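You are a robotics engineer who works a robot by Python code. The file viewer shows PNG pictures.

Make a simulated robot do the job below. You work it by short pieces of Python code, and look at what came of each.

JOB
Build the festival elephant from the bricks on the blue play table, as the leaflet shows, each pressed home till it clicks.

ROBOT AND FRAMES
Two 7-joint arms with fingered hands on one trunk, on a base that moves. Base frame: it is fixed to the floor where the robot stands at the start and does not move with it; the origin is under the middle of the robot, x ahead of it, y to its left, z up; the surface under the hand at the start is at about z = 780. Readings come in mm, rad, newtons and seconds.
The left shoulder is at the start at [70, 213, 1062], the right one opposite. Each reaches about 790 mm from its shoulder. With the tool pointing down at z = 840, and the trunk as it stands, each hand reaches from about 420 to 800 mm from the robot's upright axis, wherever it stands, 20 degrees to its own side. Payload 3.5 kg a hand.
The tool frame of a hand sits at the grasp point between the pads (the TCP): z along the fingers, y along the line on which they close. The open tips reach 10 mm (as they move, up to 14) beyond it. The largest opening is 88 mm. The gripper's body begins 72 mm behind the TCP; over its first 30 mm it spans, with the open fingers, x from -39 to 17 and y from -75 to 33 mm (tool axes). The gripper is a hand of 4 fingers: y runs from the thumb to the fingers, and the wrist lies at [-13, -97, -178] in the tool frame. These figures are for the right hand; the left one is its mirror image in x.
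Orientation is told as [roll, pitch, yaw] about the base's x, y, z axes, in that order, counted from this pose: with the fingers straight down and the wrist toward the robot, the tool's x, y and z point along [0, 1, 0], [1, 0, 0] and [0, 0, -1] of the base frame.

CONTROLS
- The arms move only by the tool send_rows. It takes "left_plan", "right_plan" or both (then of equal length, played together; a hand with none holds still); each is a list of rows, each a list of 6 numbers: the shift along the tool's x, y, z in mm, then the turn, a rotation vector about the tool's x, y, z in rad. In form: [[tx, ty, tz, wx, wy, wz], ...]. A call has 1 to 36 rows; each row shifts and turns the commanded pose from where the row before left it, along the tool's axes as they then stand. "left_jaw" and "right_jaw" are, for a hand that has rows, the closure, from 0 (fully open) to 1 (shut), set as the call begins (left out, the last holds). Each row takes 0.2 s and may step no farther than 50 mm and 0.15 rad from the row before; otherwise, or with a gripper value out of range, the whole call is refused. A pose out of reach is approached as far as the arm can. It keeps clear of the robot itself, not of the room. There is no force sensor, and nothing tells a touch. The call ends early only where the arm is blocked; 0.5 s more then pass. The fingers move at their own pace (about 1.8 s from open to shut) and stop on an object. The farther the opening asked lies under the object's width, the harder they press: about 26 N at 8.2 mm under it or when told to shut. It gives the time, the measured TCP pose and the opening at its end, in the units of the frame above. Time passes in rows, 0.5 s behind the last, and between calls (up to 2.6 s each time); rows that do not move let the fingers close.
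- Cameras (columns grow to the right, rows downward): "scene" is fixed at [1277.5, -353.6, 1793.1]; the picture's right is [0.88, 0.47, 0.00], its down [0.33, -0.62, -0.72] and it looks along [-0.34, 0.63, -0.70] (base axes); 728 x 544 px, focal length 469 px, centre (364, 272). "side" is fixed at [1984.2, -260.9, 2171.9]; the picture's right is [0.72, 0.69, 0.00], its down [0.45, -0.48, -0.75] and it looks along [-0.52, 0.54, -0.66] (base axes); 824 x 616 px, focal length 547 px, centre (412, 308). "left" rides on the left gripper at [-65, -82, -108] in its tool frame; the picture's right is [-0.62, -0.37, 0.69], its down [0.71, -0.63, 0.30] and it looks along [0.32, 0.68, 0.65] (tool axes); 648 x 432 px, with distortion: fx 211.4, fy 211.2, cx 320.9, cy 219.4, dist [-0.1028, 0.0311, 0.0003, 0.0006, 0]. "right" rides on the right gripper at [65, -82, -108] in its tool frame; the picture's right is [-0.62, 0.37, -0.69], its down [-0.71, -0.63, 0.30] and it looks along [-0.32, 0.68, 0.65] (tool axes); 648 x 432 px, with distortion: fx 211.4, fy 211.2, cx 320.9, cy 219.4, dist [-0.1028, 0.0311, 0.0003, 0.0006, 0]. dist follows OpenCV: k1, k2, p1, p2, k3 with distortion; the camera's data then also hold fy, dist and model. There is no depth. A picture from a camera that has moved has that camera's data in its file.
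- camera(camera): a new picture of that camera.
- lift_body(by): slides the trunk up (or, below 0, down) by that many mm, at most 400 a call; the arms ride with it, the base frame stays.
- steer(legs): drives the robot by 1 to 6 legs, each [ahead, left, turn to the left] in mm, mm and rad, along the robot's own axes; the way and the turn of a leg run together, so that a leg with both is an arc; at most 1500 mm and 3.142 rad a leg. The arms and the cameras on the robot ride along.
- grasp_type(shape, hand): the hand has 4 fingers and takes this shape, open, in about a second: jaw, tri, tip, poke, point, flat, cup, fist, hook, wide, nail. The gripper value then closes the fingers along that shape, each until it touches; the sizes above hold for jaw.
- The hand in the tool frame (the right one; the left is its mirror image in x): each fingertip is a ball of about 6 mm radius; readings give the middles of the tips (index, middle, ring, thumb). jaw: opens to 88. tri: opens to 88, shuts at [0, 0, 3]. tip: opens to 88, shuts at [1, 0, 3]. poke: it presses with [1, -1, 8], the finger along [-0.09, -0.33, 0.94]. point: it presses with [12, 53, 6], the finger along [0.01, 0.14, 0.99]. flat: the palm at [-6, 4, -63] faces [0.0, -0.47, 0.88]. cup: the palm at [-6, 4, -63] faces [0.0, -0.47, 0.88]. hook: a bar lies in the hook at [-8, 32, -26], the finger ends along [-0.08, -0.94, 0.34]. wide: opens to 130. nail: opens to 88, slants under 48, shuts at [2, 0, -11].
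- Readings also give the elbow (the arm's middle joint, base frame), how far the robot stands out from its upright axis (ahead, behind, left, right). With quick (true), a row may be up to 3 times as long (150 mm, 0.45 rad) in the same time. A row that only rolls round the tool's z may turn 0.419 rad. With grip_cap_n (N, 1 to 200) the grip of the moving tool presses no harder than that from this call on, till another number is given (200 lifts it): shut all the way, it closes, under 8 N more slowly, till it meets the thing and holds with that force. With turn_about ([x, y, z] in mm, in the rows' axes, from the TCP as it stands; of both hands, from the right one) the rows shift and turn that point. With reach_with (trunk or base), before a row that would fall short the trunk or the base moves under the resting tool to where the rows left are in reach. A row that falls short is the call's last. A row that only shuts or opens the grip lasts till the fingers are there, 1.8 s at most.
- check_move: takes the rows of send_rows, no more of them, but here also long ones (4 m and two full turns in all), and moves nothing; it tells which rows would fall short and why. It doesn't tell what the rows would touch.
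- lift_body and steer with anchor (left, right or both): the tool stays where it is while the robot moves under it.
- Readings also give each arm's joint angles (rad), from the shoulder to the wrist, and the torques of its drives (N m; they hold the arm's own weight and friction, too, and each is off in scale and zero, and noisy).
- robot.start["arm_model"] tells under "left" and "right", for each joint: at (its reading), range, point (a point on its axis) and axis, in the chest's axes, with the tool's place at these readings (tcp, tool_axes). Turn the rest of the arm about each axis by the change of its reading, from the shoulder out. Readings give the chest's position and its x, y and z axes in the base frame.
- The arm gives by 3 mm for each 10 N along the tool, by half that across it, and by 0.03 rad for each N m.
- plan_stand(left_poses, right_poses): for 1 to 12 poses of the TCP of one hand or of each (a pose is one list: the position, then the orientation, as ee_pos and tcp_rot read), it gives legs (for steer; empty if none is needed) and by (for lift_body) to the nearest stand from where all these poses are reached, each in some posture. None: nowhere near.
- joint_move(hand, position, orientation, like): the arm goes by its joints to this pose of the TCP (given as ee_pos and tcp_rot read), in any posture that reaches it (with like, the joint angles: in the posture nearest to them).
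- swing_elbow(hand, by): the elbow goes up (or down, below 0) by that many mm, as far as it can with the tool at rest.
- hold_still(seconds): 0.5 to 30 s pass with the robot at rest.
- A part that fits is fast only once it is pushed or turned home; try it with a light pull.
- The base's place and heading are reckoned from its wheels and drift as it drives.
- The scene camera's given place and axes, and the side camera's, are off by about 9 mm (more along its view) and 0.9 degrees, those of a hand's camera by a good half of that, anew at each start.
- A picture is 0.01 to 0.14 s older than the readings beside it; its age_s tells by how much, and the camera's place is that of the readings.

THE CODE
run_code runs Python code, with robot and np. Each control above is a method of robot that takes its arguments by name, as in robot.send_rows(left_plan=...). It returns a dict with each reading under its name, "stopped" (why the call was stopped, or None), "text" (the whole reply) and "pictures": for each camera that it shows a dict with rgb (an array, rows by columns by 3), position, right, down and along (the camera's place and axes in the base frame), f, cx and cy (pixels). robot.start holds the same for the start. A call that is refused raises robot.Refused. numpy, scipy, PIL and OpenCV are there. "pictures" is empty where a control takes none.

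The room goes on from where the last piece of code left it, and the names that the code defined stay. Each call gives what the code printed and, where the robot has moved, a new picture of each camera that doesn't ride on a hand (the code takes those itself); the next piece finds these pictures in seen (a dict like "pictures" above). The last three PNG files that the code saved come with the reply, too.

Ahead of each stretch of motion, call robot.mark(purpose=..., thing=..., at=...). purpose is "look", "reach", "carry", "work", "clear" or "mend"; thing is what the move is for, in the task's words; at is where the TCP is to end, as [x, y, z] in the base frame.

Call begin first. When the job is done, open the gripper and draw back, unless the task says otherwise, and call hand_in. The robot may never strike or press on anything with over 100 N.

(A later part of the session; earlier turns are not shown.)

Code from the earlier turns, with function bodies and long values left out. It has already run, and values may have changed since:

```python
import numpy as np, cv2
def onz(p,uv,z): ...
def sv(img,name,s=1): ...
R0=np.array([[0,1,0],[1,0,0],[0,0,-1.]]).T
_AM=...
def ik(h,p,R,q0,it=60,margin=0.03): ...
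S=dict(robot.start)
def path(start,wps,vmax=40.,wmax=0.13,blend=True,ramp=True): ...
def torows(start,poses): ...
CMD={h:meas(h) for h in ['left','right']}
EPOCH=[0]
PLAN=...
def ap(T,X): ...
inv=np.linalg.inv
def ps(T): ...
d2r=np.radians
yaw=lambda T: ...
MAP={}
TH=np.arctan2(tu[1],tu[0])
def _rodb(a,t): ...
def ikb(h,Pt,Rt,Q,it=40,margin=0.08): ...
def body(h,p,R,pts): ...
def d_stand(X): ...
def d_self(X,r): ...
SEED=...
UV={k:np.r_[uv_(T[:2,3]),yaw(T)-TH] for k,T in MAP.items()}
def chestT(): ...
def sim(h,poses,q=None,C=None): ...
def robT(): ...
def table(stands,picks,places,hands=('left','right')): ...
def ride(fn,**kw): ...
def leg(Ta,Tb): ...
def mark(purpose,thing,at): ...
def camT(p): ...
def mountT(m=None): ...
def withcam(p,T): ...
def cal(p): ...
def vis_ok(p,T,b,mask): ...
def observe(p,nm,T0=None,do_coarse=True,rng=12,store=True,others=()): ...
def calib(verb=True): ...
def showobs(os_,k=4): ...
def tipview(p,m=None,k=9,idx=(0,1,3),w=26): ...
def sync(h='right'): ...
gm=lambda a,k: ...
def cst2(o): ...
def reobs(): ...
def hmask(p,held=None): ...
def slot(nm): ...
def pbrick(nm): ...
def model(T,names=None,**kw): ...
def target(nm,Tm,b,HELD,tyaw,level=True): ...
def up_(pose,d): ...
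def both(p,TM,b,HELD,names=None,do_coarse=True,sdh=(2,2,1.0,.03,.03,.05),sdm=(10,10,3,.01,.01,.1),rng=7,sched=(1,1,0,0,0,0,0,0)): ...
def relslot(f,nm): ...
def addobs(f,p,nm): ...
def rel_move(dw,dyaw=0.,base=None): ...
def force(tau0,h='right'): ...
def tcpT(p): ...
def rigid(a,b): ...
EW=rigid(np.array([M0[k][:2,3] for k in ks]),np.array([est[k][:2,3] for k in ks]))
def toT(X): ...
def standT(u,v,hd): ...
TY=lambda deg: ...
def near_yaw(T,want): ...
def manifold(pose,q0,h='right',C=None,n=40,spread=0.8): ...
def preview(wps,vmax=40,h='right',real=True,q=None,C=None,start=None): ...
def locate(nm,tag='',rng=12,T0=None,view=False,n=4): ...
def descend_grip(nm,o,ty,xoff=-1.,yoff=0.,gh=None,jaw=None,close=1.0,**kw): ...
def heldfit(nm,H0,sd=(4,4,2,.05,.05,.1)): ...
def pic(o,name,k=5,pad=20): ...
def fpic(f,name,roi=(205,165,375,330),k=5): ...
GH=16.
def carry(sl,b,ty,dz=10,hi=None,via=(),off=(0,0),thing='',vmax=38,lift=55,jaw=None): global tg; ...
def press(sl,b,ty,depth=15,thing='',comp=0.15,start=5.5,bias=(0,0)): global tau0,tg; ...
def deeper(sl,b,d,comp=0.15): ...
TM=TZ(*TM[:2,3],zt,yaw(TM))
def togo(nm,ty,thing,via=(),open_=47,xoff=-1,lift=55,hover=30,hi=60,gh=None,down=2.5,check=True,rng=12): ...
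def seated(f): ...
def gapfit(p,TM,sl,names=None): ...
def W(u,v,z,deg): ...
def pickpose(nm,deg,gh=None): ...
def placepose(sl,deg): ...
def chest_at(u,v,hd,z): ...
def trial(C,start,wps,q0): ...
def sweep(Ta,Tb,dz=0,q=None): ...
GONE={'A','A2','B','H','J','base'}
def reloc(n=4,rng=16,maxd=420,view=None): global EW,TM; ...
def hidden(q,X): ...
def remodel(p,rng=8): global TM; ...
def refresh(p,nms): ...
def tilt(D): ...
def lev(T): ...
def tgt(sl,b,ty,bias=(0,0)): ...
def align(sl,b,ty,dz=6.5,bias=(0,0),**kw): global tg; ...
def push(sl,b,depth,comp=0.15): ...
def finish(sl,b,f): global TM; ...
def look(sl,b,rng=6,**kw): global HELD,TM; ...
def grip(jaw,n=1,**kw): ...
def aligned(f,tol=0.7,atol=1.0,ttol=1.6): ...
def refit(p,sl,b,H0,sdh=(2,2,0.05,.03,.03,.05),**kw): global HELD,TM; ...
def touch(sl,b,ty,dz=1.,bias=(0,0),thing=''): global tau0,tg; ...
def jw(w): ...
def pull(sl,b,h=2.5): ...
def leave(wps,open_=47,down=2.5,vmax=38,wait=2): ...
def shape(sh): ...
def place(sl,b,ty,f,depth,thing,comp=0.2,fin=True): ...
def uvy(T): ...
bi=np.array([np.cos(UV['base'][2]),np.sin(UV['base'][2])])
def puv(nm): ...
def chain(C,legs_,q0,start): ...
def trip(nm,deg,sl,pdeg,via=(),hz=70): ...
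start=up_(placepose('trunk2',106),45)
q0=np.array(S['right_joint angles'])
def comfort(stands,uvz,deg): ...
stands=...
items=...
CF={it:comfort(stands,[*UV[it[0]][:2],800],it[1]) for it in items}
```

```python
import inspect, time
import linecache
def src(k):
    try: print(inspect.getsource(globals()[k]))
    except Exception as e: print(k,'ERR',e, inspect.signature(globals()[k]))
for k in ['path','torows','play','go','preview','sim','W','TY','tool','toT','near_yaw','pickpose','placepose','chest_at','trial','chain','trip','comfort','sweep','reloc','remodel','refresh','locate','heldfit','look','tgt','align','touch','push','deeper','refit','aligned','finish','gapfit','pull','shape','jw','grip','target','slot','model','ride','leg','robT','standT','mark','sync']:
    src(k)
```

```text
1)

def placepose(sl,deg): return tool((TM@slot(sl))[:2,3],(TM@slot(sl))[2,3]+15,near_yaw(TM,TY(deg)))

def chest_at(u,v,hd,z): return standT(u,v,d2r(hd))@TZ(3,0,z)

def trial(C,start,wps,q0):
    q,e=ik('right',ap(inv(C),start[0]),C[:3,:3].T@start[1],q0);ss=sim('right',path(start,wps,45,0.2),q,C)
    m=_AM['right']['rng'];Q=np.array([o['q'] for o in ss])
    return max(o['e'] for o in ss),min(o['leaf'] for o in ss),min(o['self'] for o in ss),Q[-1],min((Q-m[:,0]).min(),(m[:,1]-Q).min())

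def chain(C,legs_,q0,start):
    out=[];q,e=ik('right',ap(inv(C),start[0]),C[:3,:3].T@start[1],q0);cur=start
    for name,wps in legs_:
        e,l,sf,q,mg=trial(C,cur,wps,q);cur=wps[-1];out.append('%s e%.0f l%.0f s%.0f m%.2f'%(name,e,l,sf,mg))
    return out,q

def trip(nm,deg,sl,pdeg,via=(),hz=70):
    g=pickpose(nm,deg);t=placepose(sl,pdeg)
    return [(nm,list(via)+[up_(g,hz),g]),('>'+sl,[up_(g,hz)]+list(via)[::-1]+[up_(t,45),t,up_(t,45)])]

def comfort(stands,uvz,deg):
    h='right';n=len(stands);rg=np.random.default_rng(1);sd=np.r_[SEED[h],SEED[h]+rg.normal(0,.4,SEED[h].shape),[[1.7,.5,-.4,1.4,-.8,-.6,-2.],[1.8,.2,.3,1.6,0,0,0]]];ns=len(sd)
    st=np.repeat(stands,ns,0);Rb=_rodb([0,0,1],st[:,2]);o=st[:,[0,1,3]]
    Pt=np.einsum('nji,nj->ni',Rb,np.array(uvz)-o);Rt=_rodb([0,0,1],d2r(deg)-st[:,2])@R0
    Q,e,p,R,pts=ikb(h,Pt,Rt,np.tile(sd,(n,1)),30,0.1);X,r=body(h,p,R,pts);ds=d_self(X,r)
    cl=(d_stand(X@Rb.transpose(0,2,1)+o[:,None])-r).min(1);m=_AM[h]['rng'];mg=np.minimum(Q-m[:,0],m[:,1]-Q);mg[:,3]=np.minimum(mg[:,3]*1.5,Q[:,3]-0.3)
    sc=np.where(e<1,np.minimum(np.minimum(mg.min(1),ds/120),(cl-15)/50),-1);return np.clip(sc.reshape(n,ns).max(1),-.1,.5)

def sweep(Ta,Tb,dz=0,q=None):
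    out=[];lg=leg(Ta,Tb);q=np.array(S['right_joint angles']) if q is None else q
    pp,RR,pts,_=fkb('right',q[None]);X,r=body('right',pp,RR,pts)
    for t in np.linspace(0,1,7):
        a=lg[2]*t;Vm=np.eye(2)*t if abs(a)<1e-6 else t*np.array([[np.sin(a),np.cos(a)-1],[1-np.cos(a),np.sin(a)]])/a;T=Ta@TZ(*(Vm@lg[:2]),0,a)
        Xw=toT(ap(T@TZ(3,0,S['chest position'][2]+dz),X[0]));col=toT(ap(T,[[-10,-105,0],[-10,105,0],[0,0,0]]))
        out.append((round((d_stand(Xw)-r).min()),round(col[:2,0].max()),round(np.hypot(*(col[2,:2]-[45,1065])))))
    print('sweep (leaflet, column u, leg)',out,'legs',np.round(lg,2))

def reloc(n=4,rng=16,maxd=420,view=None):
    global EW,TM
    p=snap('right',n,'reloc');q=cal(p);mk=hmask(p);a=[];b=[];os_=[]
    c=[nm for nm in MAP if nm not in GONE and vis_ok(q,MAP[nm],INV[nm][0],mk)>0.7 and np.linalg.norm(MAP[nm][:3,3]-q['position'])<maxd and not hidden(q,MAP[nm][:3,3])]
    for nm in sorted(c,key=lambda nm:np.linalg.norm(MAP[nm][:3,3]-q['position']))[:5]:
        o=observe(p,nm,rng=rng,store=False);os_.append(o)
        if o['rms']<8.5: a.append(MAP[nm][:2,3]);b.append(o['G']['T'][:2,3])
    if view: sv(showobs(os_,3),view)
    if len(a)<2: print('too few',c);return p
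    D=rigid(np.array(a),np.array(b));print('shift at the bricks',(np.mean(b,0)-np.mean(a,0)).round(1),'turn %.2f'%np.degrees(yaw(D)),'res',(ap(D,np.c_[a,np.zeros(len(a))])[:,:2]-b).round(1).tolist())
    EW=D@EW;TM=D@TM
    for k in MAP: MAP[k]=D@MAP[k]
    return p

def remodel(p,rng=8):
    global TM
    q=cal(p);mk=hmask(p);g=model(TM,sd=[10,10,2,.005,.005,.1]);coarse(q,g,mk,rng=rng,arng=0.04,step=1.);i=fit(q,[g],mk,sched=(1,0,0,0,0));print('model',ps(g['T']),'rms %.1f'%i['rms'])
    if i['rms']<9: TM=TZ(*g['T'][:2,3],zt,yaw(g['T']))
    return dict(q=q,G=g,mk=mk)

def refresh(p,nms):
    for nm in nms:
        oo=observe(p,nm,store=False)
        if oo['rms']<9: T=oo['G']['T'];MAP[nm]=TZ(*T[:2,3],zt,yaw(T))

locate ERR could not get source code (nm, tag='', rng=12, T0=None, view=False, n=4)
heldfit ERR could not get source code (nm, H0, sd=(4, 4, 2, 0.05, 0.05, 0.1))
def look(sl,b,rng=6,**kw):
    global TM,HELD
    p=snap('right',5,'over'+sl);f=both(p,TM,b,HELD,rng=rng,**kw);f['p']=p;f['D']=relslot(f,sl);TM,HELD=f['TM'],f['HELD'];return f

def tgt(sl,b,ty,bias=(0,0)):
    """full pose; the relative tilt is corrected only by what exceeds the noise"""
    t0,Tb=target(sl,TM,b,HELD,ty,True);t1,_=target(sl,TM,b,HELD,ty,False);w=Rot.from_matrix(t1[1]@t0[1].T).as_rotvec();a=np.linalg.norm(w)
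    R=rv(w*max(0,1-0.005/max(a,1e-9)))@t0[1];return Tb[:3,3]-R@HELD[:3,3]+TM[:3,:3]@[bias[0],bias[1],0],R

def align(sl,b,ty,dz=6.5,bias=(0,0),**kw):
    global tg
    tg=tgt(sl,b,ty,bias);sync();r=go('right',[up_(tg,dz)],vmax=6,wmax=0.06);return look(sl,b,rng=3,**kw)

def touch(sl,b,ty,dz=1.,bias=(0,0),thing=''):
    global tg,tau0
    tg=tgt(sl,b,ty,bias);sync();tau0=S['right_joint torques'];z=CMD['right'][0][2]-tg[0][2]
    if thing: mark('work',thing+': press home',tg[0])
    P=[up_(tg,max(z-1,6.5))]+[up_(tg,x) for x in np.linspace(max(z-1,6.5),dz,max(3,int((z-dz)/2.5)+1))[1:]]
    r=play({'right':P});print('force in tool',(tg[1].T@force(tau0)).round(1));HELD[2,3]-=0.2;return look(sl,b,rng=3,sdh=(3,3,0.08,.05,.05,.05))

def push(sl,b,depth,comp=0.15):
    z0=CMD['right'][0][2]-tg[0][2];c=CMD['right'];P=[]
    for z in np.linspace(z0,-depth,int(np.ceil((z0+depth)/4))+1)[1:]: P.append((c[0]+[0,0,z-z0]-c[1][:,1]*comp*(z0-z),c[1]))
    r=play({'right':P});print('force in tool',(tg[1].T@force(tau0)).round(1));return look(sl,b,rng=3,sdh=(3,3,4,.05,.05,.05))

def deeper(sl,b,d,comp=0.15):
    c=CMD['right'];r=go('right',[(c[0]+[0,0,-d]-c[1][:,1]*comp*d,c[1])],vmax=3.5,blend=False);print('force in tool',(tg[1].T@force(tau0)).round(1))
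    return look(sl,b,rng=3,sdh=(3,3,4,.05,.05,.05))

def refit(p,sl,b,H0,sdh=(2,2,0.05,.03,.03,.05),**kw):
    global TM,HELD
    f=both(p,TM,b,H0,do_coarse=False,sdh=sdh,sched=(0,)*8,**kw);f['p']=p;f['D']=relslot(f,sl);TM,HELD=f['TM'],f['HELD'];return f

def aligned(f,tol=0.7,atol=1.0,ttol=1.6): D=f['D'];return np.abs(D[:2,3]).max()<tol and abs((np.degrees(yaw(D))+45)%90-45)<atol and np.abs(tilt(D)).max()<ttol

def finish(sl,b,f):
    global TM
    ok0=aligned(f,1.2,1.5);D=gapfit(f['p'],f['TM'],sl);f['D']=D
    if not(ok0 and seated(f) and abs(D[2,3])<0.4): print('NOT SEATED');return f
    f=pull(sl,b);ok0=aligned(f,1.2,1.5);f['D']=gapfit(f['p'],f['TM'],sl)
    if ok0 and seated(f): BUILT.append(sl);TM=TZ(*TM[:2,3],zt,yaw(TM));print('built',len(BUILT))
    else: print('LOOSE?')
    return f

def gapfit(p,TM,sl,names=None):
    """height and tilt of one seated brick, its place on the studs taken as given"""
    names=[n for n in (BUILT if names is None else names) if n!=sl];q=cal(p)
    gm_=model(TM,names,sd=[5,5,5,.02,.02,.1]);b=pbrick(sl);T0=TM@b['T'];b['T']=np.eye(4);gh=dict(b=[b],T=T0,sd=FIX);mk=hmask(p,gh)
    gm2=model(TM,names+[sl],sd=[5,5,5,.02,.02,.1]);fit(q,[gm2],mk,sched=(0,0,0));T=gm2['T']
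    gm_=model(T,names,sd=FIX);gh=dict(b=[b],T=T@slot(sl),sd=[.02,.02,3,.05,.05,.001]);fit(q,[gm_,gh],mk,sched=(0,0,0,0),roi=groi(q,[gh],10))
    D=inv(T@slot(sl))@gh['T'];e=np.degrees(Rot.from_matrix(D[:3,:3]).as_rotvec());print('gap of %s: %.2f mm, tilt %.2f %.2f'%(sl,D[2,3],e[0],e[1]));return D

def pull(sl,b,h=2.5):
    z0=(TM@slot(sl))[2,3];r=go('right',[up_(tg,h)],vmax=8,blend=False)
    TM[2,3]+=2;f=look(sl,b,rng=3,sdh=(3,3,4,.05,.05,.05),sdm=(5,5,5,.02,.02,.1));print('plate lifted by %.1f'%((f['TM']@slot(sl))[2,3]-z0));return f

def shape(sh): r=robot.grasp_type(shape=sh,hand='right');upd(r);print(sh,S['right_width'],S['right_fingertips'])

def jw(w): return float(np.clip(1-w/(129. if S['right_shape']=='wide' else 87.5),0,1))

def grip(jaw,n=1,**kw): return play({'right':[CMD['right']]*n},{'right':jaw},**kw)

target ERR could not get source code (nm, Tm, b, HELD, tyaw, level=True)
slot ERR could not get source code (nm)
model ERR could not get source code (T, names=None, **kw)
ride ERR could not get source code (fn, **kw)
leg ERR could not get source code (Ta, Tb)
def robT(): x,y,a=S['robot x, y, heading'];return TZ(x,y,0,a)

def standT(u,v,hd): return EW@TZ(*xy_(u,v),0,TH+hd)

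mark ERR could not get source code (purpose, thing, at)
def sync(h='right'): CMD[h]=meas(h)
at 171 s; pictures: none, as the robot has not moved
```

```python
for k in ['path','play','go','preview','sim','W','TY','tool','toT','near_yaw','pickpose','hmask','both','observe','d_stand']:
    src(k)
print(GH,PLAN)
print({k:(np.round(toT(MAP[k][:3,3])[:2]),round(uvy(MAP[k])) if False else None) for k in MAP if k not in GONE})
```

```text
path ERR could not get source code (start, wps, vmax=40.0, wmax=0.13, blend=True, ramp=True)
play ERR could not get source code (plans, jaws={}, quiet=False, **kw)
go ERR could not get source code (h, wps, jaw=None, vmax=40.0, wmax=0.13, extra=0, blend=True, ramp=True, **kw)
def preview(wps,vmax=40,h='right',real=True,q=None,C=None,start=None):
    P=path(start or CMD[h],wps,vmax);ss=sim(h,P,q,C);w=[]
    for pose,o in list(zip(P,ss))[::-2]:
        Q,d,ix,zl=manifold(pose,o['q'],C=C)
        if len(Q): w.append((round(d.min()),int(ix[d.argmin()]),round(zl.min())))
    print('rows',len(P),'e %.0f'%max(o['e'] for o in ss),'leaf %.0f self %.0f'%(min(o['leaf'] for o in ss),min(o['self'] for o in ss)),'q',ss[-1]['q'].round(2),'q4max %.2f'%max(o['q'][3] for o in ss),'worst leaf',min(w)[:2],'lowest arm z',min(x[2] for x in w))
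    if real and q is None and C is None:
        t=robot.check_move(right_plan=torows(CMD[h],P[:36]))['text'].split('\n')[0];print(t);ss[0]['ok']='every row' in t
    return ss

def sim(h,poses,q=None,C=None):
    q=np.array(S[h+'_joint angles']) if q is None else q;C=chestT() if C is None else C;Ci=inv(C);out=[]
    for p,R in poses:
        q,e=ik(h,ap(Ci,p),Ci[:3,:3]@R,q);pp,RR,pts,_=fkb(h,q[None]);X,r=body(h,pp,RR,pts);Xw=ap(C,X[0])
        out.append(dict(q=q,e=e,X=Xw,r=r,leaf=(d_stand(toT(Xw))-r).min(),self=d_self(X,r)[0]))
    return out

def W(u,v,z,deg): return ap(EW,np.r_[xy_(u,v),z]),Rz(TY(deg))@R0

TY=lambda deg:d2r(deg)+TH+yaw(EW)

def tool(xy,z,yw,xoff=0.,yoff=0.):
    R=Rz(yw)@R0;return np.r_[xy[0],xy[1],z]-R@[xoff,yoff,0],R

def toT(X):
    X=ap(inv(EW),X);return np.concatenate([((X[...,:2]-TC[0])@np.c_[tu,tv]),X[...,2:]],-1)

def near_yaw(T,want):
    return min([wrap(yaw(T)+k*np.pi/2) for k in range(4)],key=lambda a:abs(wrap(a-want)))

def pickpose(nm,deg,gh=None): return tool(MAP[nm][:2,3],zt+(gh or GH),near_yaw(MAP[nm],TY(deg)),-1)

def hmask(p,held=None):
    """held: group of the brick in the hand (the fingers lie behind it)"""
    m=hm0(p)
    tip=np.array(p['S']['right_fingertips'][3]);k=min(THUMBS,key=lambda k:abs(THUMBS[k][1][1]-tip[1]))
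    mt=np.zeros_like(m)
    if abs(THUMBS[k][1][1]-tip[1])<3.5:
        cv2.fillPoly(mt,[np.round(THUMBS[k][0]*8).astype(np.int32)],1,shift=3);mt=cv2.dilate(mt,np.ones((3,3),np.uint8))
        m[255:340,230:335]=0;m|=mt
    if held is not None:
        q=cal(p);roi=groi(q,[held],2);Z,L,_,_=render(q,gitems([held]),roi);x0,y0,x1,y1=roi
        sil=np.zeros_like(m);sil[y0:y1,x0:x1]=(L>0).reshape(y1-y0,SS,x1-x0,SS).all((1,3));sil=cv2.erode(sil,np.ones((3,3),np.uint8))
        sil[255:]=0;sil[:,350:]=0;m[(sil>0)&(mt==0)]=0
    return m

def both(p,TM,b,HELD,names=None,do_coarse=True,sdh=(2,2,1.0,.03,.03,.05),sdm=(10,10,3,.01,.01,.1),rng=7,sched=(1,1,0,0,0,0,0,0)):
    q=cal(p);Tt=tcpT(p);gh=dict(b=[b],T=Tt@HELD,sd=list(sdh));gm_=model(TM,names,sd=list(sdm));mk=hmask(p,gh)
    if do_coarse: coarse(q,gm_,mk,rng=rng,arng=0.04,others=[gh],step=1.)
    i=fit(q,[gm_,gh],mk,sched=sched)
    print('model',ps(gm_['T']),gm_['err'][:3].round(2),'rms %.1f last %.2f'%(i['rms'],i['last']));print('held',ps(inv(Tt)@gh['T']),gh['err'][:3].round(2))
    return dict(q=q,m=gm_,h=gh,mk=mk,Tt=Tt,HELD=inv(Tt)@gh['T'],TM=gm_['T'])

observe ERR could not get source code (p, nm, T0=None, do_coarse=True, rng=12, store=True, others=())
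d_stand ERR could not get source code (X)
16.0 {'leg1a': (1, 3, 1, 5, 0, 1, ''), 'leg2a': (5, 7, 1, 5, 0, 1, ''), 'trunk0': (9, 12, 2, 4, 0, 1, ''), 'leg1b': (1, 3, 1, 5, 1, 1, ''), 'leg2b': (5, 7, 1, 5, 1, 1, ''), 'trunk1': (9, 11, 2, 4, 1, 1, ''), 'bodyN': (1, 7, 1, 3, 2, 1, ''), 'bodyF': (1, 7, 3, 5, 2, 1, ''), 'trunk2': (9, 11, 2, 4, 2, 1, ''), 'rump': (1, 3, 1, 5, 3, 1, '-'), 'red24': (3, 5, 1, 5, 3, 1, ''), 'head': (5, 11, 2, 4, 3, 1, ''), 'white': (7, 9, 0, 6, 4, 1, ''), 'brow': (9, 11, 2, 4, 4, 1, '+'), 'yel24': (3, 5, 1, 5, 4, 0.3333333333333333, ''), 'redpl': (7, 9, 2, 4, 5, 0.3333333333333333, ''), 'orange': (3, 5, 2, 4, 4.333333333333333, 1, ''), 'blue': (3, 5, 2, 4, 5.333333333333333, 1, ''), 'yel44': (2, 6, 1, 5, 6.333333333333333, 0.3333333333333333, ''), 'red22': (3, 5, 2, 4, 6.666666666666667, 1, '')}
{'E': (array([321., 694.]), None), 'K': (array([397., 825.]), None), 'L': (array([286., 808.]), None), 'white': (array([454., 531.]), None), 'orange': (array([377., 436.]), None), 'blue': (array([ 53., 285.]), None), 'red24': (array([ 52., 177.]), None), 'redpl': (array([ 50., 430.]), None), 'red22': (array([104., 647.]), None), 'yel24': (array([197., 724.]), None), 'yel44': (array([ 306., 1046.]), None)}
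at 171 s; pictures: none, as the robot has not moved
```

```python
ps_=robot.camera(camera='scene')['pictures']['scene']
from PIL import Image
Image.fromarray(ps_['rgb']).resize((1456,1088),Image.LANCZOS).save('c2_scene0.png')
pr=robot.camera(camera='right')['pictures']['right']
Image.fromarray(pr['rgb']).resize((1296,864),Image.LANCZOS).save('c2_right0.png')
print({k:v for k,v in S.items() if k not in ('text','pictures')})
```

```text
{'stopped': None, 't': 170.6, 'left_ee_pos': [-179.4, 632.5, 1212.2], 'left_tcp_rot': [-0.001, 0.001, 1.318], 'left_width': 87.6, 'left_shape': 'jaw', 'left_fingertips': [[-4.9, 49.5, 2.3], [9.0, 50.0, 2.8], [22.8, 50.0, 0.1], [-0.7, -49.7, 1.4]], 'left_joint angles': [2.779, 0.096, -1.337, 2.063, -1.049, -0.36, -0.616], 'left_joint torques': [6.15, -6.62, -1.77, -4.31, -0.44, 0.45, 0.03], 'left_elbow': [-29.1, 418.2, 1539.8], 'right_ee_pos': [375.1, 603.5, 842.9], 'right_tcp_rot': [0.023, 0.007, 2.137], 'right_width': 21.8, 'right_shape': 'tri', 'right_fingertips': [[7.2, 18.0, 3.3], [-7.6, 17.8, 2.9], [-20.6, -3.7, -54.8], [-2.1, -20.1, 1.8]], 'right_joint angles': [1.752, 0.159, 0.25, 1.751, -0.276, 0.344, -1.021], 'right_joint torques': [20.84, -0.66, 1.57, -0.31, -0.85, 0.05, 0.11], 'right_elbow': [520.7, 466.6, 1297.3], 'trunk travel left (down, up)': [-836.0, 4.0], 'robot x, y, heading': [184.5, 180.9, 1.319], 'stands out': [508.0, 265.0, 530.0, 310.0], 'chest position': [185.6, 183.0, 1273.1], 'chest axes': [[0.2512, 0.9679, -0.0026], [-0.9679, 0.2512, -0.0008], [-0.0001, 0.0027, 1.0]], 'arm_model': {'left': {'at': [2.77682, 0.09338, -1.335, 2.06193, -1.04947, -0.35692, -0.61348], 'range': [[-1.15192, 2.96706], [-0.40143, 2.56563], [-2.56563, 2.56563], [0.03491, 2.51327], [-1.46608, 1.46608], [-2.00713, 2.00713], [-3.00197, 3.00197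]], 'point': [[67.7, 143.6, 0.5], [67.7, 211.1, 0.7], [99.0, 219.2, 83.1], [177.3, 266.2, 270.6], [188.4, 461.4, 162.3], [245.8, 476.0, 120.9], [279.0, 476.1, 77.0]], 'axis': [[0.0, -1.0, -0.0017], [-0.935, -0.0006, 0.3547], [-0.3531, -0.0918, -0.9311], [-0.9168, 0.2321, 0.3248], [0.3992, 0.5376, 0.7427], [0.4586, -0.8185, 0.346], [-0.6044, -0.0018, 0.7967]], 'slides': [False, False, False, False, False, False, False], 'tcp': [343.2, 463.8, -56.7], 'tool_axes': [[0.0002, 1.0, 0.0024], [1.0, -0.0002, 0.0032], [0.0032, 0.0024, -1.0]]}, 'right': {'at': [2.6145, -0.11903, 1.41023, 1.46887, 1.40272, -0.4119, 0.02025], 'range': [[-1.15192, 2.96706], [-0.40143, 2.56563], [-2.56563, 2.56563], [0.03491, 2.51327], [-1.46608, 1.46608], [-2.00713, 2.00713], [-3.00197, 3.00197]], 'point': [[67.7, -147.2, 0.1], [67.7, -214.7, -0.1], [111.8, -204.3, 76.0], [216.9, -151.7, 248.4], [259.7, 67.6, 253.3], [322.9, 68.3, 218.1], [356.2, 68.4, 174.3]], 'axis': [[0.0, -1.0, -0.0017], [0.8654, 0.0008, -0.5011], [0.4976, 0.1174, 0.8594], [-0.8638, 0.158, 0.4785], [-0.4869, -0.0169, -0.8733], [0.0165, -0.9998, 0.0102], [0.6053, 0.0019, -0.796]], 'slides': [False, False, False, False, False, False, False], 'tcp': [420.5, 81.3, 40.7], 'tool_axes': [[-0.0004, 1.0, 0.0021], [1.0, 0.0004, 0.0043], [0.0043, 0.0021, -1.0]]}}, "right joints allow a turn about the tool's z of": [2.443, -3.491], 'stopped in leg 1': "the robot was blocked (the scanner: something stands in the base's way); the commanded pose is now the measured one"}
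at 171 s; pictures: c2_scene0.png, c2_right0.png
```

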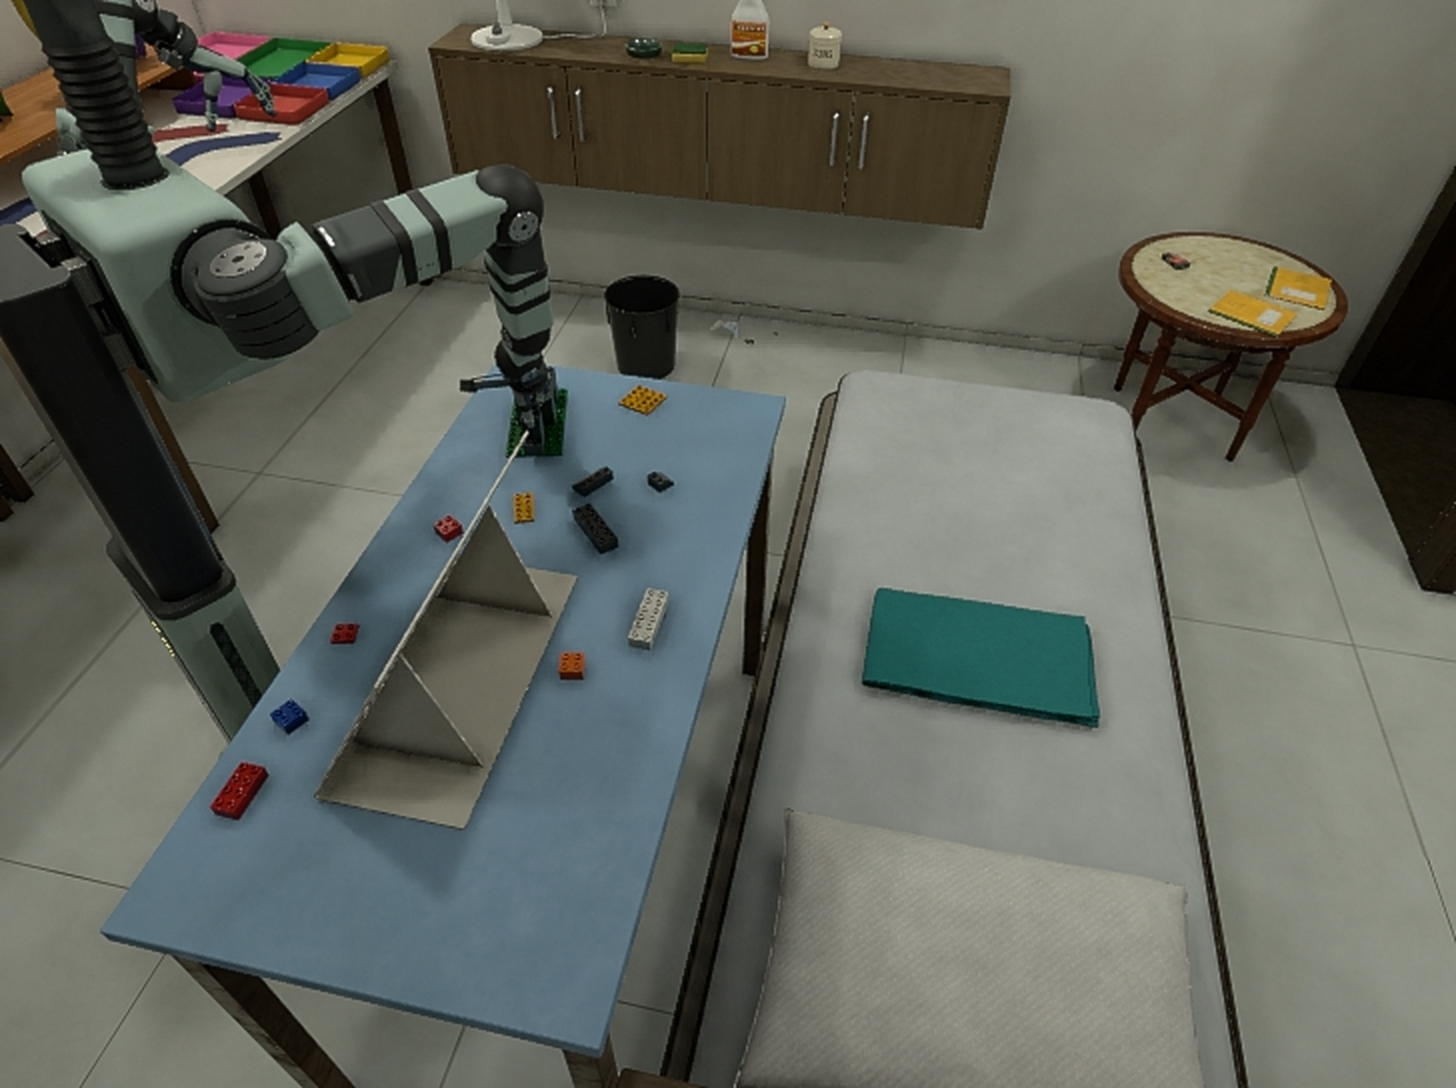

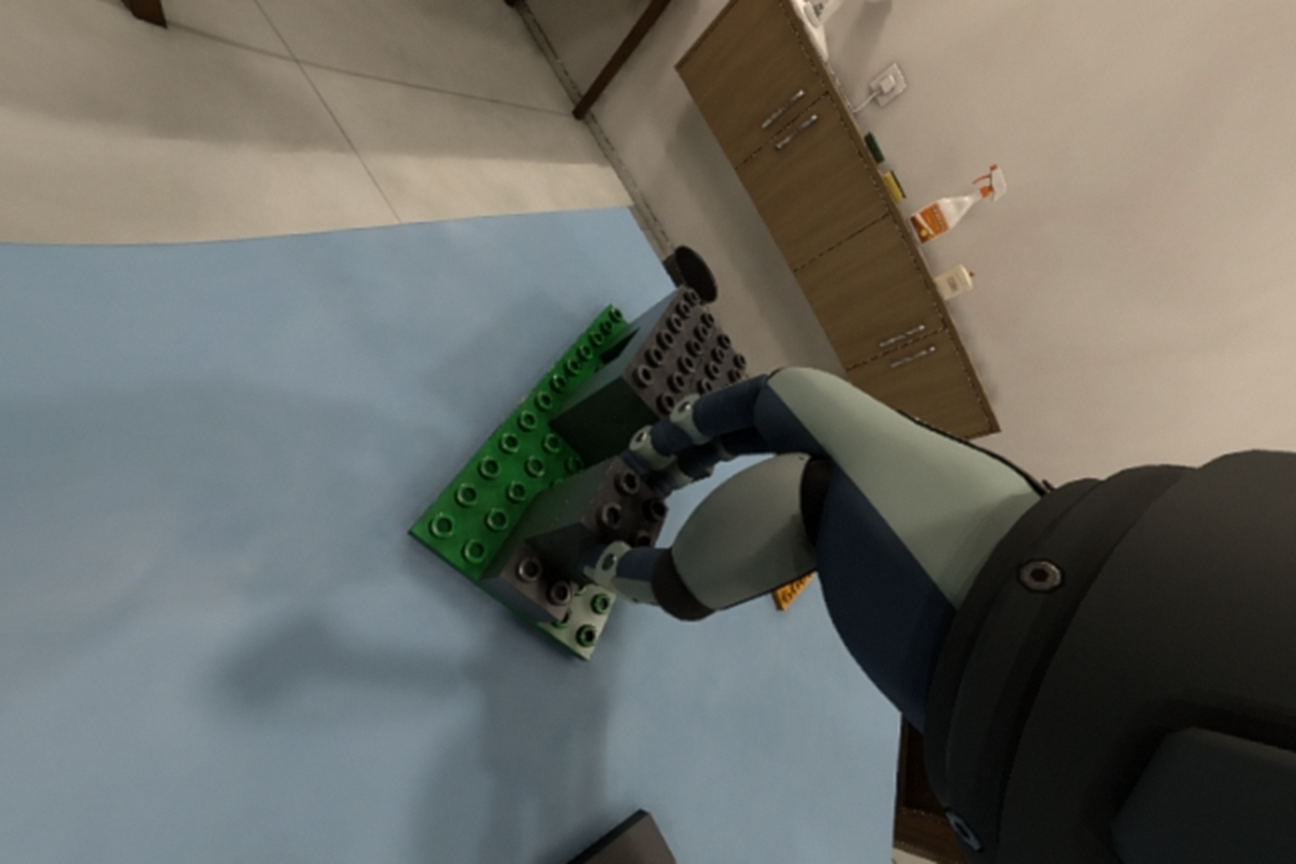

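```python
print(toT(CMD['right'][0]), np.degrees(yaw(TM)-TY(0)))
def rchk(wps,start=None):
    P=path(start or CMD['right'],wps,120,0.4)
    t=robot.check_move(right_plan=torows(CMD['right'],P[:36]))['text'].split('\n')[0];return len(P),t[:260]
t106=placepose('red24',106)
for deg,pdeg in ((-1,106),(-91,16)):
  g=pickpose('red24',deg);t=placepose('red24',pdeg)
  for um in (50,20,80):
    via=[W(um,640,885,106+(deg-106)*0.35),W(um,400,870,106+(deg-106)*0.75)]
    wps=[up_(CMD['right'],55)]+via+[up_(g,60),g]
    ss=sim('right',path(CMD['right'],wps,40,.13))
    print(deg,um,'e %.0f leaf %.0f self %.0f q4max %.2f'%(max(o['e'] for o in ss),min(o['leaf'] for o in ss),min(o['self'] for o in ss),max(o['q'][3] for o in ss)),ss[-1]['q'].round(2))
    print('   ',rchk(wps))
```

```text
[159.79517618 878.60788223 842.50421946] -74.21823773718562
-1 50 e 85 leaf 2 self -7 q4max 2.48 [-0.01  0.49  0.23  1.64 -0.    1.98  0.87]
    (8, 'right hand would fall short: row 3, 4, 5, 6, 7, 8 (row 3: joint 2, 4 at its end (1 is at the shoulder); short by 57.0 mm and 0.122 rad; another posture of the arm reaches the last pose; with reach_with the robot looks for a place from which the rows are in rea')
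-1 20 e 95 leaf -0 self 1 q4max 2.48 [-0.01  0.49  0.23  1.64 -0.    1.98  0.87]
    (8, 'right hand would fall short: row 3, 4, 5, 6, 7, 8 (row 3: joint 4 at its end (1 is at the shoulder); short by 49.0 mm and 0.105 rad; another posture of the arm reaches the last pose; with reach_with the robot looks for a place from which the rows are in reach)')
-1 80 e 77 leaf -8 self 3 q4max 2.48 [-0.01  0.49  0.23  1.64 -0.    1.98  0.87]
    (8, 'right hand would fall short: row 3, 4, 5, 6, 7, 8 (row 3: joint 4, 7 at its end (1 is at the shoulder); short by 57.0 mm and 0.157 rad; another posture of the arm reaches the last pose; with reach_with the robot looks for a place from which the rows are in rea')
-91 50 e 125 leaf -8 self -37 q4max 2.48 [ 0.49  0.2  -0.14  2.02  0.18  0.99  2.73]
    (11, 'right hand would fall short: row 4, 5, 6, 7, 8, 9, 10, 11 (row 4: joint 4, 6 at its end (1 is at the shoulder); short by 15.0 mm and 0.07 rad; another posture of the arm reaches the last pose; with reach_with the robot looks for a place from which the rows are')
-91 20 e 97 leaf -17 self -38 q4max 2.46 [ 0.5   0.28 -0.09  2.02  0.19  1.    2.64]
    (11, 'right hand would fall short: row 4, 5, 6, 7, 8, 9, 10, 11 (row 4: joint 6 at its end (1 is at the shoulder); short by 34.0 mm and 0.157 rad; another posture of the arm reaches the last pose; with reach_with the robot looks for a place from which the rows are i')
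-91 80 e 87 leaf -4 self -32 q4max 2.48 [ 0.48  0.18 -0.15  2.02  0.18  0.99  2.75]
    (11, 'right hand would fall short: row 4, 5, 6, 7, 8, 9, 10, 11 (row 4: joint 4 at its end (1 is at the shoulder); short by 18.0 mm and 0.087 rad; another posture of the arm reaches the last pose; with reach_with the robot looks for a place from which the rows are i')
at 171 s; pictures: scene, side
```

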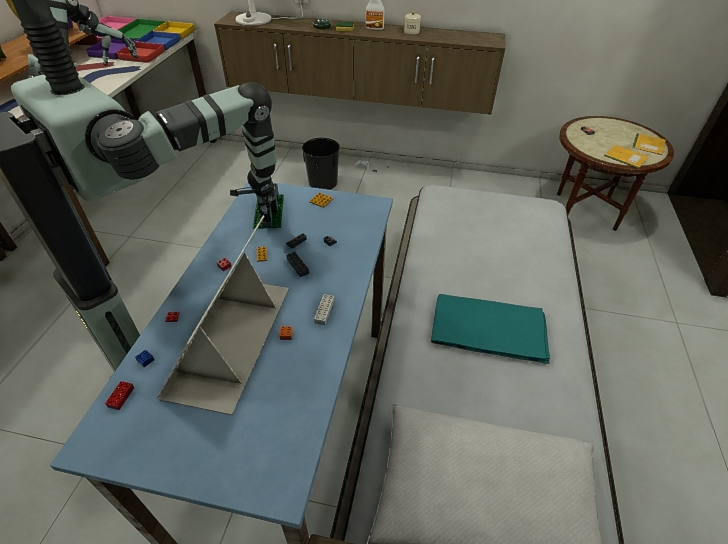

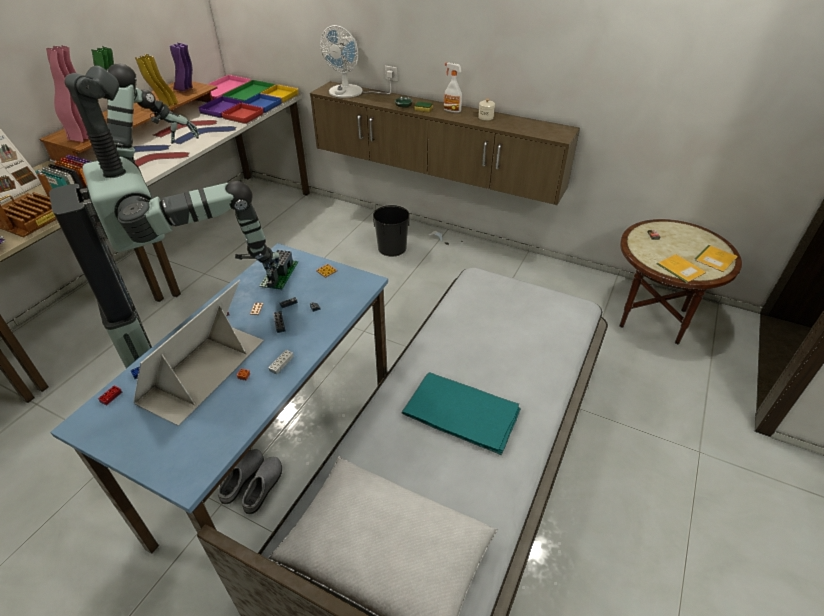

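```python
def lerp_uv(pts,step=45,astep=10):
    out=[np.array(pts[0],float)]
    for a,b in zip(pts[:-1],pts[1:]):
        a,b=np.array(a,float),np.array(b,float);n=max(1,int(np.ceil(max(np.linalg.norm(b[:3]-a[:3])/step,abs(b[3]-a[3])/astep))))
        out+=[a+(b-a)*k/n for k in range(1,n+1)]
    return out
def bsim(stands,pts,Q0=None):
    h='right';n=len(stands);rg=np.random.default_rng(1)
    sd=np.r_[SEED[h][:3],[[1.7,.5,-.4,1.4,-.8,-.6,-2.],[1.8,.2,.3,1.6,0,0,0],[1.2,0.3,0.3,1.8,0,0.5,0.5]]] if Q0 is None else np.atleast_2d(Q0);ns=len(sd)
    st=np.repeat(stands,ns,0);Rb=_rodb([0,0,1],st[:,2]);o=st[:,[0,1,3]];Q=np.tile(sd,(n,1));m=_AM[h]['rng']
    E=np.zeros(len(st));CL=np.full(len(st),999.);DS=CL.copy();MG=CL.copy()
    for k,p in enumerate(lerp_uv(pts)):
        Pt=np.einsum('nji,nj->ni',Rb,p[:3]-o);Rt=_rodb([0,0,1],d2r(p[3])-st[:,2])@R0
        Q,e,pp,R,pts_=ikb(h,Pt,Rt,Q,25 if k==0 else 6,0.1);X,r=body(h,pp,R,pts_)
        E=np.maximum(E,e);DS=np.minimum(DS,d_self(X,r));CL=np.minimum(CL,(d_stand(X@Rb.transpose(0,2,1)+o[:,None])-r).min(1))
        mg=np.minimum(Q-m[:,0],m[:,1]-Q);mg[:,3]=np.minimum(mg[:,3]*1.5,Q[:,3]-0.3);MG=np.minimum(MG,mg.min(1))
    sc=np.where(E<2,np.minimum(np.minimum(MG,DS/120),(CL-10)/50),-1-E/1000).reshape(n,ns);b=sc.argmax(1);ix=np.arange(n)*ns+b
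    return sc.max(1),np.c_[E,CL,DS,MG][ix],Q[ix]
def uvp(nm): return toT(MAP[nm][:3,3])[:2]
def uvs(sl): X=(TM@slot(sl))[:3,3];return toT(X)[:2],X[2]+15
def ntrip(nm,deg,sl,pdeg,um=55,f=(0.3,0.7)):
    a=uvp(nm);b,z=uvs(sl);vm=max(a[1]+80,640)
    return [(*a,796,deg),(*a,850,deg),(um,vm,880,deg+(pdeg-deg)*(vm-a[1])/(b[1]-a[1])),(*b,z+40,pdeg),(*b,z,pdeg)]
G=np.array([(u,v,d2r(hd),z) for u in (-180,-250,-320,-390,-460) for v in (480,560,640,720,800) for hd in (0,15,30,45,60,75) for z in (1130,1200,1270) if np.hypot(u-45,v-1065)>330])
t0=time.time();RES={}
for key in [('red24',-1,'red24',106),('red24',-91,'red24',16),('red24',89,'red24',16)]:
    sc,inf,Q=bsim(G,ntrip(*key));RES[key]=sc;print(key,(sc>0.2).sum(),time.time()-t0)
    for i in np.argsort(-sc)[:8]: print('  ',G[i,:2],round(np.degrees(G[i,2])),G[i,3],sc[i].round(2),inf[i].round(1),Q[i].round(1))
```

```text
('red24', -1, 'red24', 106) 17 9.149835348129272
   [-390.  800.] 15 1200.0 0.47 [ 0.  40.  56.9  0.5] [ 1.5  0.1  1.2  0.9  0.7 -0.6 -2.2]
   [-390.  720.] 30 1270.0 0.43 [ 0.  40.  64.2  0.4] [ 1.3  0.2  1.4  0.7  0.7 -0.4 -2.2]
   [-320.  800.] 15 1270.0 0.43 [ 0.1 40.  62.7  0.4] [ 1.3  0.2  1.4  1.1  0.7 -0.2 -2.2]
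   [-390.  800.] 15 1130.0 0.42 [ 0.  40.  62.6  0.4] [ 1.6  0.2  1.4  1.   0.9 -0.5 -2.2]
   [-390.  800.] 30 1200.0 0.35 [  0.   40.  104.9   0.4] [ 1.2  0.6  1.8  1.2  1.  -0.2 -2.3]
   [-390.  640.] 45 1270.0 0.33 [ 0.  40.  86.5  0.3] [ 1.3  0.4  1.4  0.8  0.6 -0.4 -2.1]
   [-390.  720.] 45 1270.0 0.32 [  0.   40.  117.5   0.3] [ 1.2  0.7  1.6  1.2  0.7 -0.2 -2.2]
   [-320.  800.] 30 1270.0 0.31 [  0.   40.  107.2   0.3] [ 1.1  0.6  1.6  1.5  0.8 -0.  -2.2]
('red24', -91, 'red24', 16) 20 17.16627812385559
   [-460.  480.] 75 1270.0 0.41 [ 0.  54.  62.2  0.4] [ 1.5  0.1 -0.4  0.7  0.1 -0.4  1. ]
   [-460.  720.] 45 1270.0 0.4 [ 0.1 54.  54.1  0.4] [ 1.7 -0.   0.1  1.3  0.4  0.2  0.4]
   [-460.  640.] 60 1270.0 0.39 [ 0.  54.  62.6  0.4] [ 1.7  0.1 -0.1  1.3  0.3  0.1  0.7]
   [-460.  560.] 60 1270.0 0.37 [ 0.  54.  54.1  0.4] [ 1.5 -0.  -0.1  0.8  0.3 -0.2  0.7]
   [-460.  720.] 60 1270.0 0.33 [ 0.  54.  64.5  0.3] [ 1.8  0.1 -0.3  1.6  0.2  0.3  0.7]
   [-460.  640.] 75 1270.0 0.31 [ 0.2 54.  59.7  0.3] [ 1.6  0.  -0.7  1.6 -0.1  0.3  1.1]
   [-460.  640.] 45 1270.0 0.31 [ 0.6 54.  43.6  0.3] [ 1.6 -0.1  0.2  0.9  0.5 -0.1  0.3]
   [-390.  800.] 30 1270.0 0.3 [ 0.  54.  49.4  0.3] [ 1.7 -0.   0.5  1.5  0.6  0.4  0.3]
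('red24', 89, 'red24', 16) 1 25.73064661026001
   [-390.  560.] 60 1270.0 0.21 [ 0.  48.9 83.6  0.2] [ 1.2  0.4  1.6  0.9  1.   0.8 -0.4]
   [-320.  640.] 30 1270.0 0.13 [ 0.  48.9 16.   0.2] [ 1.2 -0.2  1.4  0.8  1.   0.8 -0.4]
   [-460.  480.] 75 1200.0 0.13 [0.000e+00 4.890e+01 1.108e+02 1.000e-01] [ 1.2  0.6  2.   0.7  1.   0.9 -0.9]
   [-460.  560.] 60 1200.0 0.11 [ 0.  48.9 94.8  0.1] [ 1.2  0.5  1.9  0.8  1.   0.9 -0.8]
   [-390.  640.] 30 1200.0 0.1 [ 0.  48.9 27.8  0.1] [ 1.3 -0.1  1.6  0.7  1.   0.7 -0.7]
   [-460.  640.] 45 1130.0 0.1 [ 0.  48.9 80.3  0.1] [ 1.6  0.3  1.5  1.   1.2  0.6 -0.4]
   [-390.  560.] 45 1270.0 0.1 [ 0.  48.9 31.   0.1] [ 1.1 -0.   2.1  0.5  0.5  1.  -1.4]
   [-390.  480.] 75 1270.0 0.1 [ 1.6 48.8 96.8  0.1] [ 1.3  0.5  1.4  0.8  1.   0.6 -0.3]
at 171 s; pictures: none, as the robot has not moved
```

```python
def dtrip(nm,deg,sl,pdeg):
    a=uvp(nm);b,z=uvs(sl)
    return [(*a,796,deg),(*a,860,deg),(*b,z+40,pdeg),(*b,z,pdeg)]
def ftrip(nm,deg,sl,pdeg):
    a=uvp(nm);b,z=uvs(sl)
    return [(*a,796,deg),(*a,855,deg),(435,max(a[1]+70,640),875,deg+(pdeg-deg)*.15),(400,785,z+20,deg+(pdeg-deg)*.45),(*b,z+40,pdeg),(*b,z,pdeg)]
OPT={'red24':[(ntrip,'red24',d,p) for d,p in((-1,106),(-91,16))],
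'rump':[(dtrip,'L',d,p) for d,p in((58,16),(238,196))],
'head':[(dtrip,'E',d,p) for d,p in((44,16),(224,196))],
'brow':[(dtrip,'K',d,p) for d,p in((145,16),(325,196),(-35,196))],
'white':[(ftrip,'white',d,p) for d,p in((89,16),(89,196),(-91,16),(269,196))],
'yel24':[(dtrip,'yel24',d,p) for d,p in((112,16),(-68,16),(112,196),(292,196))],
'redpl':[(ntrip,'redpl',d,p) for d,p in((16,106),(106,106),(-74,106),(196,106))],
'orange':[(ftrip,'orange',d,p) for d,p in((192,196),(192,106),(102,106),(12,16),(-78,16))],
'blue':[(ntrip,'blue',d,p) for d,p in((-27,16),(63,16),(63,106),(-117,-74),(-27,-74))],
'yel44':[(dtrip,'yel44',d,p) for d,p in((71,106),(71,16),(-19,16),(161,196))],
'red22':[(dtrip,'red22',d,p) for d,p in((57,106),(57,16),(-33,16),(147,106),(237,196))]}
G=np.array([(u,v,d2r(hd),1270) for u in (-175,-210,-250,-290,-330,-390) for v in (560,640,720,800) for hd in (15,30,45,60,75) if np.hypot(u-45,v-1065)>330])
t0=time.time();RES={}
for sl,ops in OPT.items():
    for fn,nm,d,p in ops:
        sc,inf,Q=bsim(G,fn(nm,d,sl,p));RES[sl,d,p]=(sc,inf,Q)
    print(sl,[(d,p,int((RES[sl,d,p][0]>0.2).sum())) for fn,nm,d,p in ops],round(time.time()-t0))
```

```text
red24 [(-1, 106, 11), (-91, 16, 3)] 5
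rump [(58, 16, 49), (238, 196, 7)] 7
head [(44, 16, 0), (224, 196, 10)] 10
brow [(145, 16, 2), (325, 196, 1), (-35, 196, 41)] 16
white [(89, 16, 2), (89, 196, 6), (-91, 16, 11), (269, 196, 0)] 23
yel24 [(112, 16, 0), (-68, 16, 43), (112, 196, 0), (292, 196, 5)] 29
redpl [(16, 106, 20), (106, 106, 55), (-74, 106, 12), (196, 106, 0)] 37
orange [(192, 196, 2), (192, 106, 3), (102, 106, 9), (12, 16, 0), (-78, 16, 0)] 48
blue [(-27, 16, 3), (63, 16, 2), (63, 106, 20), (-117, -74, 6), (-27, -74, 1)] 58
yel44 [(71, 106, 40), (71, 16, 23), (-19, 16, 11), (161, 196, 9)] 63
red22 [(57, 106, 49), (57, 16, 20), (-33, 16, 0), (147, 106, 0), (237, 196, 6)] 69
at 171 s; pictures: none, as the robot has not moved
```

```python
best={sl:np.max([RES[sl,d,p][0] for fn,nm,d,p in ops],0) for sl,ops in OPT.items()}
arg={sl:np.argmax([RES[sl,d,p][0] for fn,nm,d,p in ops],0) for sl,ops in OPT.items()}
M=np.array([best[s] for s in OPT]).T
print(' '*18,' '.join('%-9s'%s for s in OPT))
for i in np.argsort(-(np.clip(M,0,0.22)).sum(1))[:42]:
    print('%5d %4d %3d    '%(G[i,0],G[i,1],round(np.degrees(G[i,2]))),' '.join(('%d:%.2f   '%(arg[s][i],best[s][i]) if best[s][i]>0 else '   -     ') for s in OPT))
```

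```text
red24     rump      head      brow      white     yel24     redpl     orange    blue      yel44     red22    
 -330  800  60        -      0:0.48    1:0.21    2:0.28       -      1:0.34    1:0.39       -      3:0.14    0:0.63    0:0.32   
 -330  640  75        -      0:0.57    1:0.10    2:0.39       -      1:0.57    1:0.37       -      3:0.20    0:0.37    0:0.26   
 -330  720  75        -      0:0.52    1:0.12    2:0.43       -      1:0.40    1:0.20       -      3:0.15    0:0.64    0:0.28   
 -175  560  75        -      1:0.40    1:0.29    2:0.36    2:0.31    1:0.29       -      2:0.31       -      0:0.72       -     
 -210  640  60        -      1:0.36    1:0.22    2:0.34    2:0.25    1:0.24       -      2:0.23       -      0:0.70       -     
 -290  800  30     0:0.20    0:0.31       -      2:0.15       -      1:0.24    1:0.29       -      2:0.31    0:0.08    0:0.36   
 -330  720  60        -      0:0.51       -      2:0.41       -      1:0.50    1:0.40       -      3:0.20    0:0.47    0:0.29   
 -290  800  45        -      0:0.39    1:0.17    2:0.45       -      1:0.37    1:0.29       -         -      0:0.65    0:0.21   
 -330  800  45        -      0:0.48       -      2:0.31       -      1:0.46    1:0.27       -      3:0.16    0:0.43    0:0.39   
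 -290  720  45        -      0:0.27       -      2:0.20       -      1:0.28    1:0.25       -      2:0.15    0:0.22    0:0.22   
 -210  560  75        -      0:0.34    1:0.29    2:0.35    2:0.37    1:0.37       -      2:0.10       -      0:0.62       -     
 -250  800  30        -      0:0.18    1:0.09    2:0.30       -      1:0.14    1:0.27       -      2:0.15    0:0.48    0:0.20   
 -390  800  60        -      0:0.70       -      2:0.10       -      1:0.55    1:0.28       -      3:0.27    0:0.30    0:0.48   
 -250  560  75        -      0:0.41    1:0.27    2:0.38    2:0.46    1:0.42       -         -         -      0:0.39    4:0.10   
 -250  640  60        -      0:0.34    1:0.28    2:0.36    2:0.30    1:0.29       -         -         -      0:0.53    4:0.10   
 -175  640  75        -      1:0.20    1:0.10    2:0.36    2:0.27    1:0.32       -      2:0.25       -      0:0.32       -     
 -290  640  60        -      0:0.41    1:0.10    2:0.23       -      1:0.37    1:0.19       -      3:0.12    0:0.17    0:0.15   
 -250  720  45        -      1:0.23    1:0.20    2:0.38    2:0.14    1:0.18    1:0.10       -         -      0:0.56    4:0.10   
 -290  640  75        -      0:0.49    1:0.19    2:0.46       -      1:0.52    1:0.20       -         -      0:0.66    4:0.10   
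 -290  720  60        -      0:0.40    1:0.15    2:0.44       -      1:0.43    1:0.23       -         -      0:0.67    4:0.10   
 -175  640  60        -      1:0.29    1:0.19    2:0.30    1:0.16    1:0.12       -      2:0.30       -      0:0.61       -     
 -290  800  60        -      0:0.29    1:0.13    2:0.27       -      1:0.23    1:0.29       -         -      0:0.43    0:0.10   
 -330  800  30     0:0.31    0:0.37       -         -         -      1:0.28    1:0.33       -      2:0.32       -      0:0.48   
 -390  800  30     1:0.30    0:0.49       -         -         -      1:0.30    1:0.61       -      0:0.24       -      0:0.48   
 -390  720  45     0:0.32    0:0.51       -         -         -      1:0.40    0:0.35       -      2:0.41       -      0:0.48   
 -390  640  45     0:0.33    0:0.40       -         -         -      1:0.24    1:0.34       -      2:0.53       -      0:0.48   
 -250  800  45        -      0:0.25    1:0.12    2:0.41    2:0.15    1:0.26    1:0.17       -         -      0:0.48       -     
 -390  720  75        -      0:0.69       -      2:0.10       -      1:0.60    1:0.21       -      4:0.15    1:0.19    0:0.32   
 -390  560  60     1:0.21    0:0.45       -         -         -      1:0.36    1:0.55       -      2:0.43       -      0:0.48   
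 -175  560  60        -      0:0.10    1:0.40    2:0.33    1:0.42    1:0.10       -      2:0.50       -      0:0.26       -     
 -250  640  75        -      0:0.39    1:0.19    2:0.41    2:0.36    1:0.45       -         -         -      0:0.57       -     
 -390  720  30     0:0.43    0:0.30       -         -         -      1:0.18    1:0.61       -      2:0.47       -      0:0.48   
 -330  720  45     0:0.18    0:0.37       -         -         -      1:0.32    1:0.22       -      2:0.31       -      0:0.39   
 -390  800  45     1:0.16    0:0.57       -         -         -      1:0.53    0:0.50       -      4:0.23       -      0:0.48   
 -390  640  60     0:0.15    0:0.57       -         -         -      1:0.47    1:0.54       -      2:0.29       -      0:0.48   
 -330  720  30     0:0.25    0:0.28       -         -         -      1:0.10    1:0.40       -      2:0.42       -      0:0.48   
 -210  640  75        -      0:0.27    1:0.10    2:0.38    2:0.30    1:0.39       -         -         -      0:0.43       -     
 -250  720  60        -      0:0.28    1:0.10    2:0.40    2:0.27    1:0.36       -         -         -      0:0.50       -     
 -210  560  60        -      0:0.16    1:0.33    2:0.33    1:0.54    1:0.14       -      2:0.35       -         -         -     
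 -390  560  75     0:0.10    0:0.67       -         -         -      1:0.53    1:0.50       -      3:0.19       -      0:0.48   
 -290  800  15     0:0.31    0:0.19       -         -         -      1:0.10    1:0.48       -      2:0.39       -      0:0.48   
 -175  720  45        -      0:0.10    1:0.10    2:0.26    1:0.27    1:0.10       -      1:0.19       -      0:0.53       -
at 171 s; pictures: none, as the robot has not moved
```

```python
print('start in table coords',toT(np.zeros(3)).round(), 'heading',np.degrees(-TY(0)).round())
sd_=seen['side']
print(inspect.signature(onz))
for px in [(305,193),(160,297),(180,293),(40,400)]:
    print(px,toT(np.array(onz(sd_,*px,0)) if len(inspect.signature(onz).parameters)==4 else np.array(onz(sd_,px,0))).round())
q0=np.array(S['right_joint angles'])
for stn in [(-390,640,45),(-390,720,30),(-390,680,38),(-370,690,35),(-360,720,30)]:
    Tb_=standT(stn[0],stn[1],d2r(stn[2]));D=Tb_@inv(robT());C=D@chestT()
    s0=up_(CMD['right'],35);start=(ap(D,s0[0]),D[:3,:3]@s0[1]);hu=toT(start[0]);hy=106-57+stn[2]
    g=pickpose('red24',-1);t=placepose('red24',106);gl=pickpose('L',58);tl=placepose('rump',16)
    legs_=[('red',[W(50,640,880,hy*0.62),up_(g,60),g]),('>',[up_(g,55),W(55,640,880,64),up_(t,45),t]),('L',[up_(t,50),up_(gl,75),gl]),('>',[up_(gl,80),up_(tl,45),tl])]
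    out,q=chain(C,legs_,q0,start);print(stn,hu.round(),out,q.round(2))
```

```text
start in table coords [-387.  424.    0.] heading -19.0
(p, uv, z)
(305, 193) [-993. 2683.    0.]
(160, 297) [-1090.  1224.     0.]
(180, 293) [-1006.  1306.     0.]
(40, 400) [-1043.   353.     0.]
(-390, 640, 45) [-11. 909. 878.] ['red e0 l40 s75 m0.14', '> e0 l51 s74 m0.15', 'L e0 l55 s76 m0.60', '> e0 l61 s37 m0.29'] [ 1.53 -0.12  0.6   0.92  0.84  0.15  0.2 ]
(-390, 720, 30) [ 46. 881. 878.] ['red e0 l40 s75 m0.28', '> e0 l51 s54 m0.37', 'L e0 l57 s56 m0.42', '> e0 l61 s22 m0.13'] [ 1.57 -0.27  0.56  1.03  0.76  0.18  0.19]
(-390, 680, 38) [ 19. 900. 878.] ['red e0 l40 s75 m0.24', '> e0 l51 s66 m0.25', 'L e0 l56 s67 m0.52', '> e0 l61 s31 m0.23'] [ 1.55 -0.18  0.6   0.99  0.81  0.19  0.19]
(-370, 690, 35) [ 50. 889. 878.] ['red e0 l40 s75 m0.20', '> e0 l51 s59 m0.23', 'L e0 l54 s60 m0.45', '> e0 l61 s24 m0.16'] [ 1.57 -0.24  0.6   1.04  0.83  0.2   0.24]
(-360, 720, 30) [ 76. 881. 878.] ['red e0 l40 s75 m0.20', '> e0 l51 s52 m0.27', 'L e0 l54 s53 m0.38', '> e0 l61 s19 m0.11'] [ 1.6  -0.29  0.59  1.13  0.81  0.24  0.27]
at 171 s; pictures: none, as the robot has not moved
```

```python
TA=standT(-390,700,d2r(35));sweep(robT(),TA)
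w=up_(CMD['right'],35);mark('clear','trunk brick',w[0]);r=leave([w],47,2.5)
mark('reach','red 2x4 brick',pickpose('red24',-1)[0])
r=ride(robot.steer,legs=[leg(robT(),TA)]);print(r['stopped'] if isinstance(r,dict) else r);EPOCH[0]+=1;sync()
print(toT(robT()[:3,3]),np.degrees(yaw(robT())-TY(0)),toT(CMD['right'][0]))
p=reloc();o=remodel(p);sv(p['rgb'],'c2_A1.png')
```

```text
sweep (leaflet, column u, leg) [(136, -72, 565), (145, -120, 563), (158, -166, 562), (175, -212, 562), (195, -256, 563), (216, -298, 565), (240, -338, 568)] legs [-45.87 284.32  -0.39]
right t 172.4 pos [373.7 604.7 878.3] rpy [0.024 0.005 2.14 ] err [-0.7 -0.4  0.8] [-0.001 -0.004 -0.   ] w 47.6 stop None
None
[-385.42120715  700.04589616    0.        ] 34.60389392565545 [ 32.98159708 896.16520528 879.3       ]
too few []
model (342.58 654.49 781.24) yaw -55.50 pitch 0.16 roll -0.30 rms 5.9
at 175 s; pictures: scene, side, c2_A1.png
```

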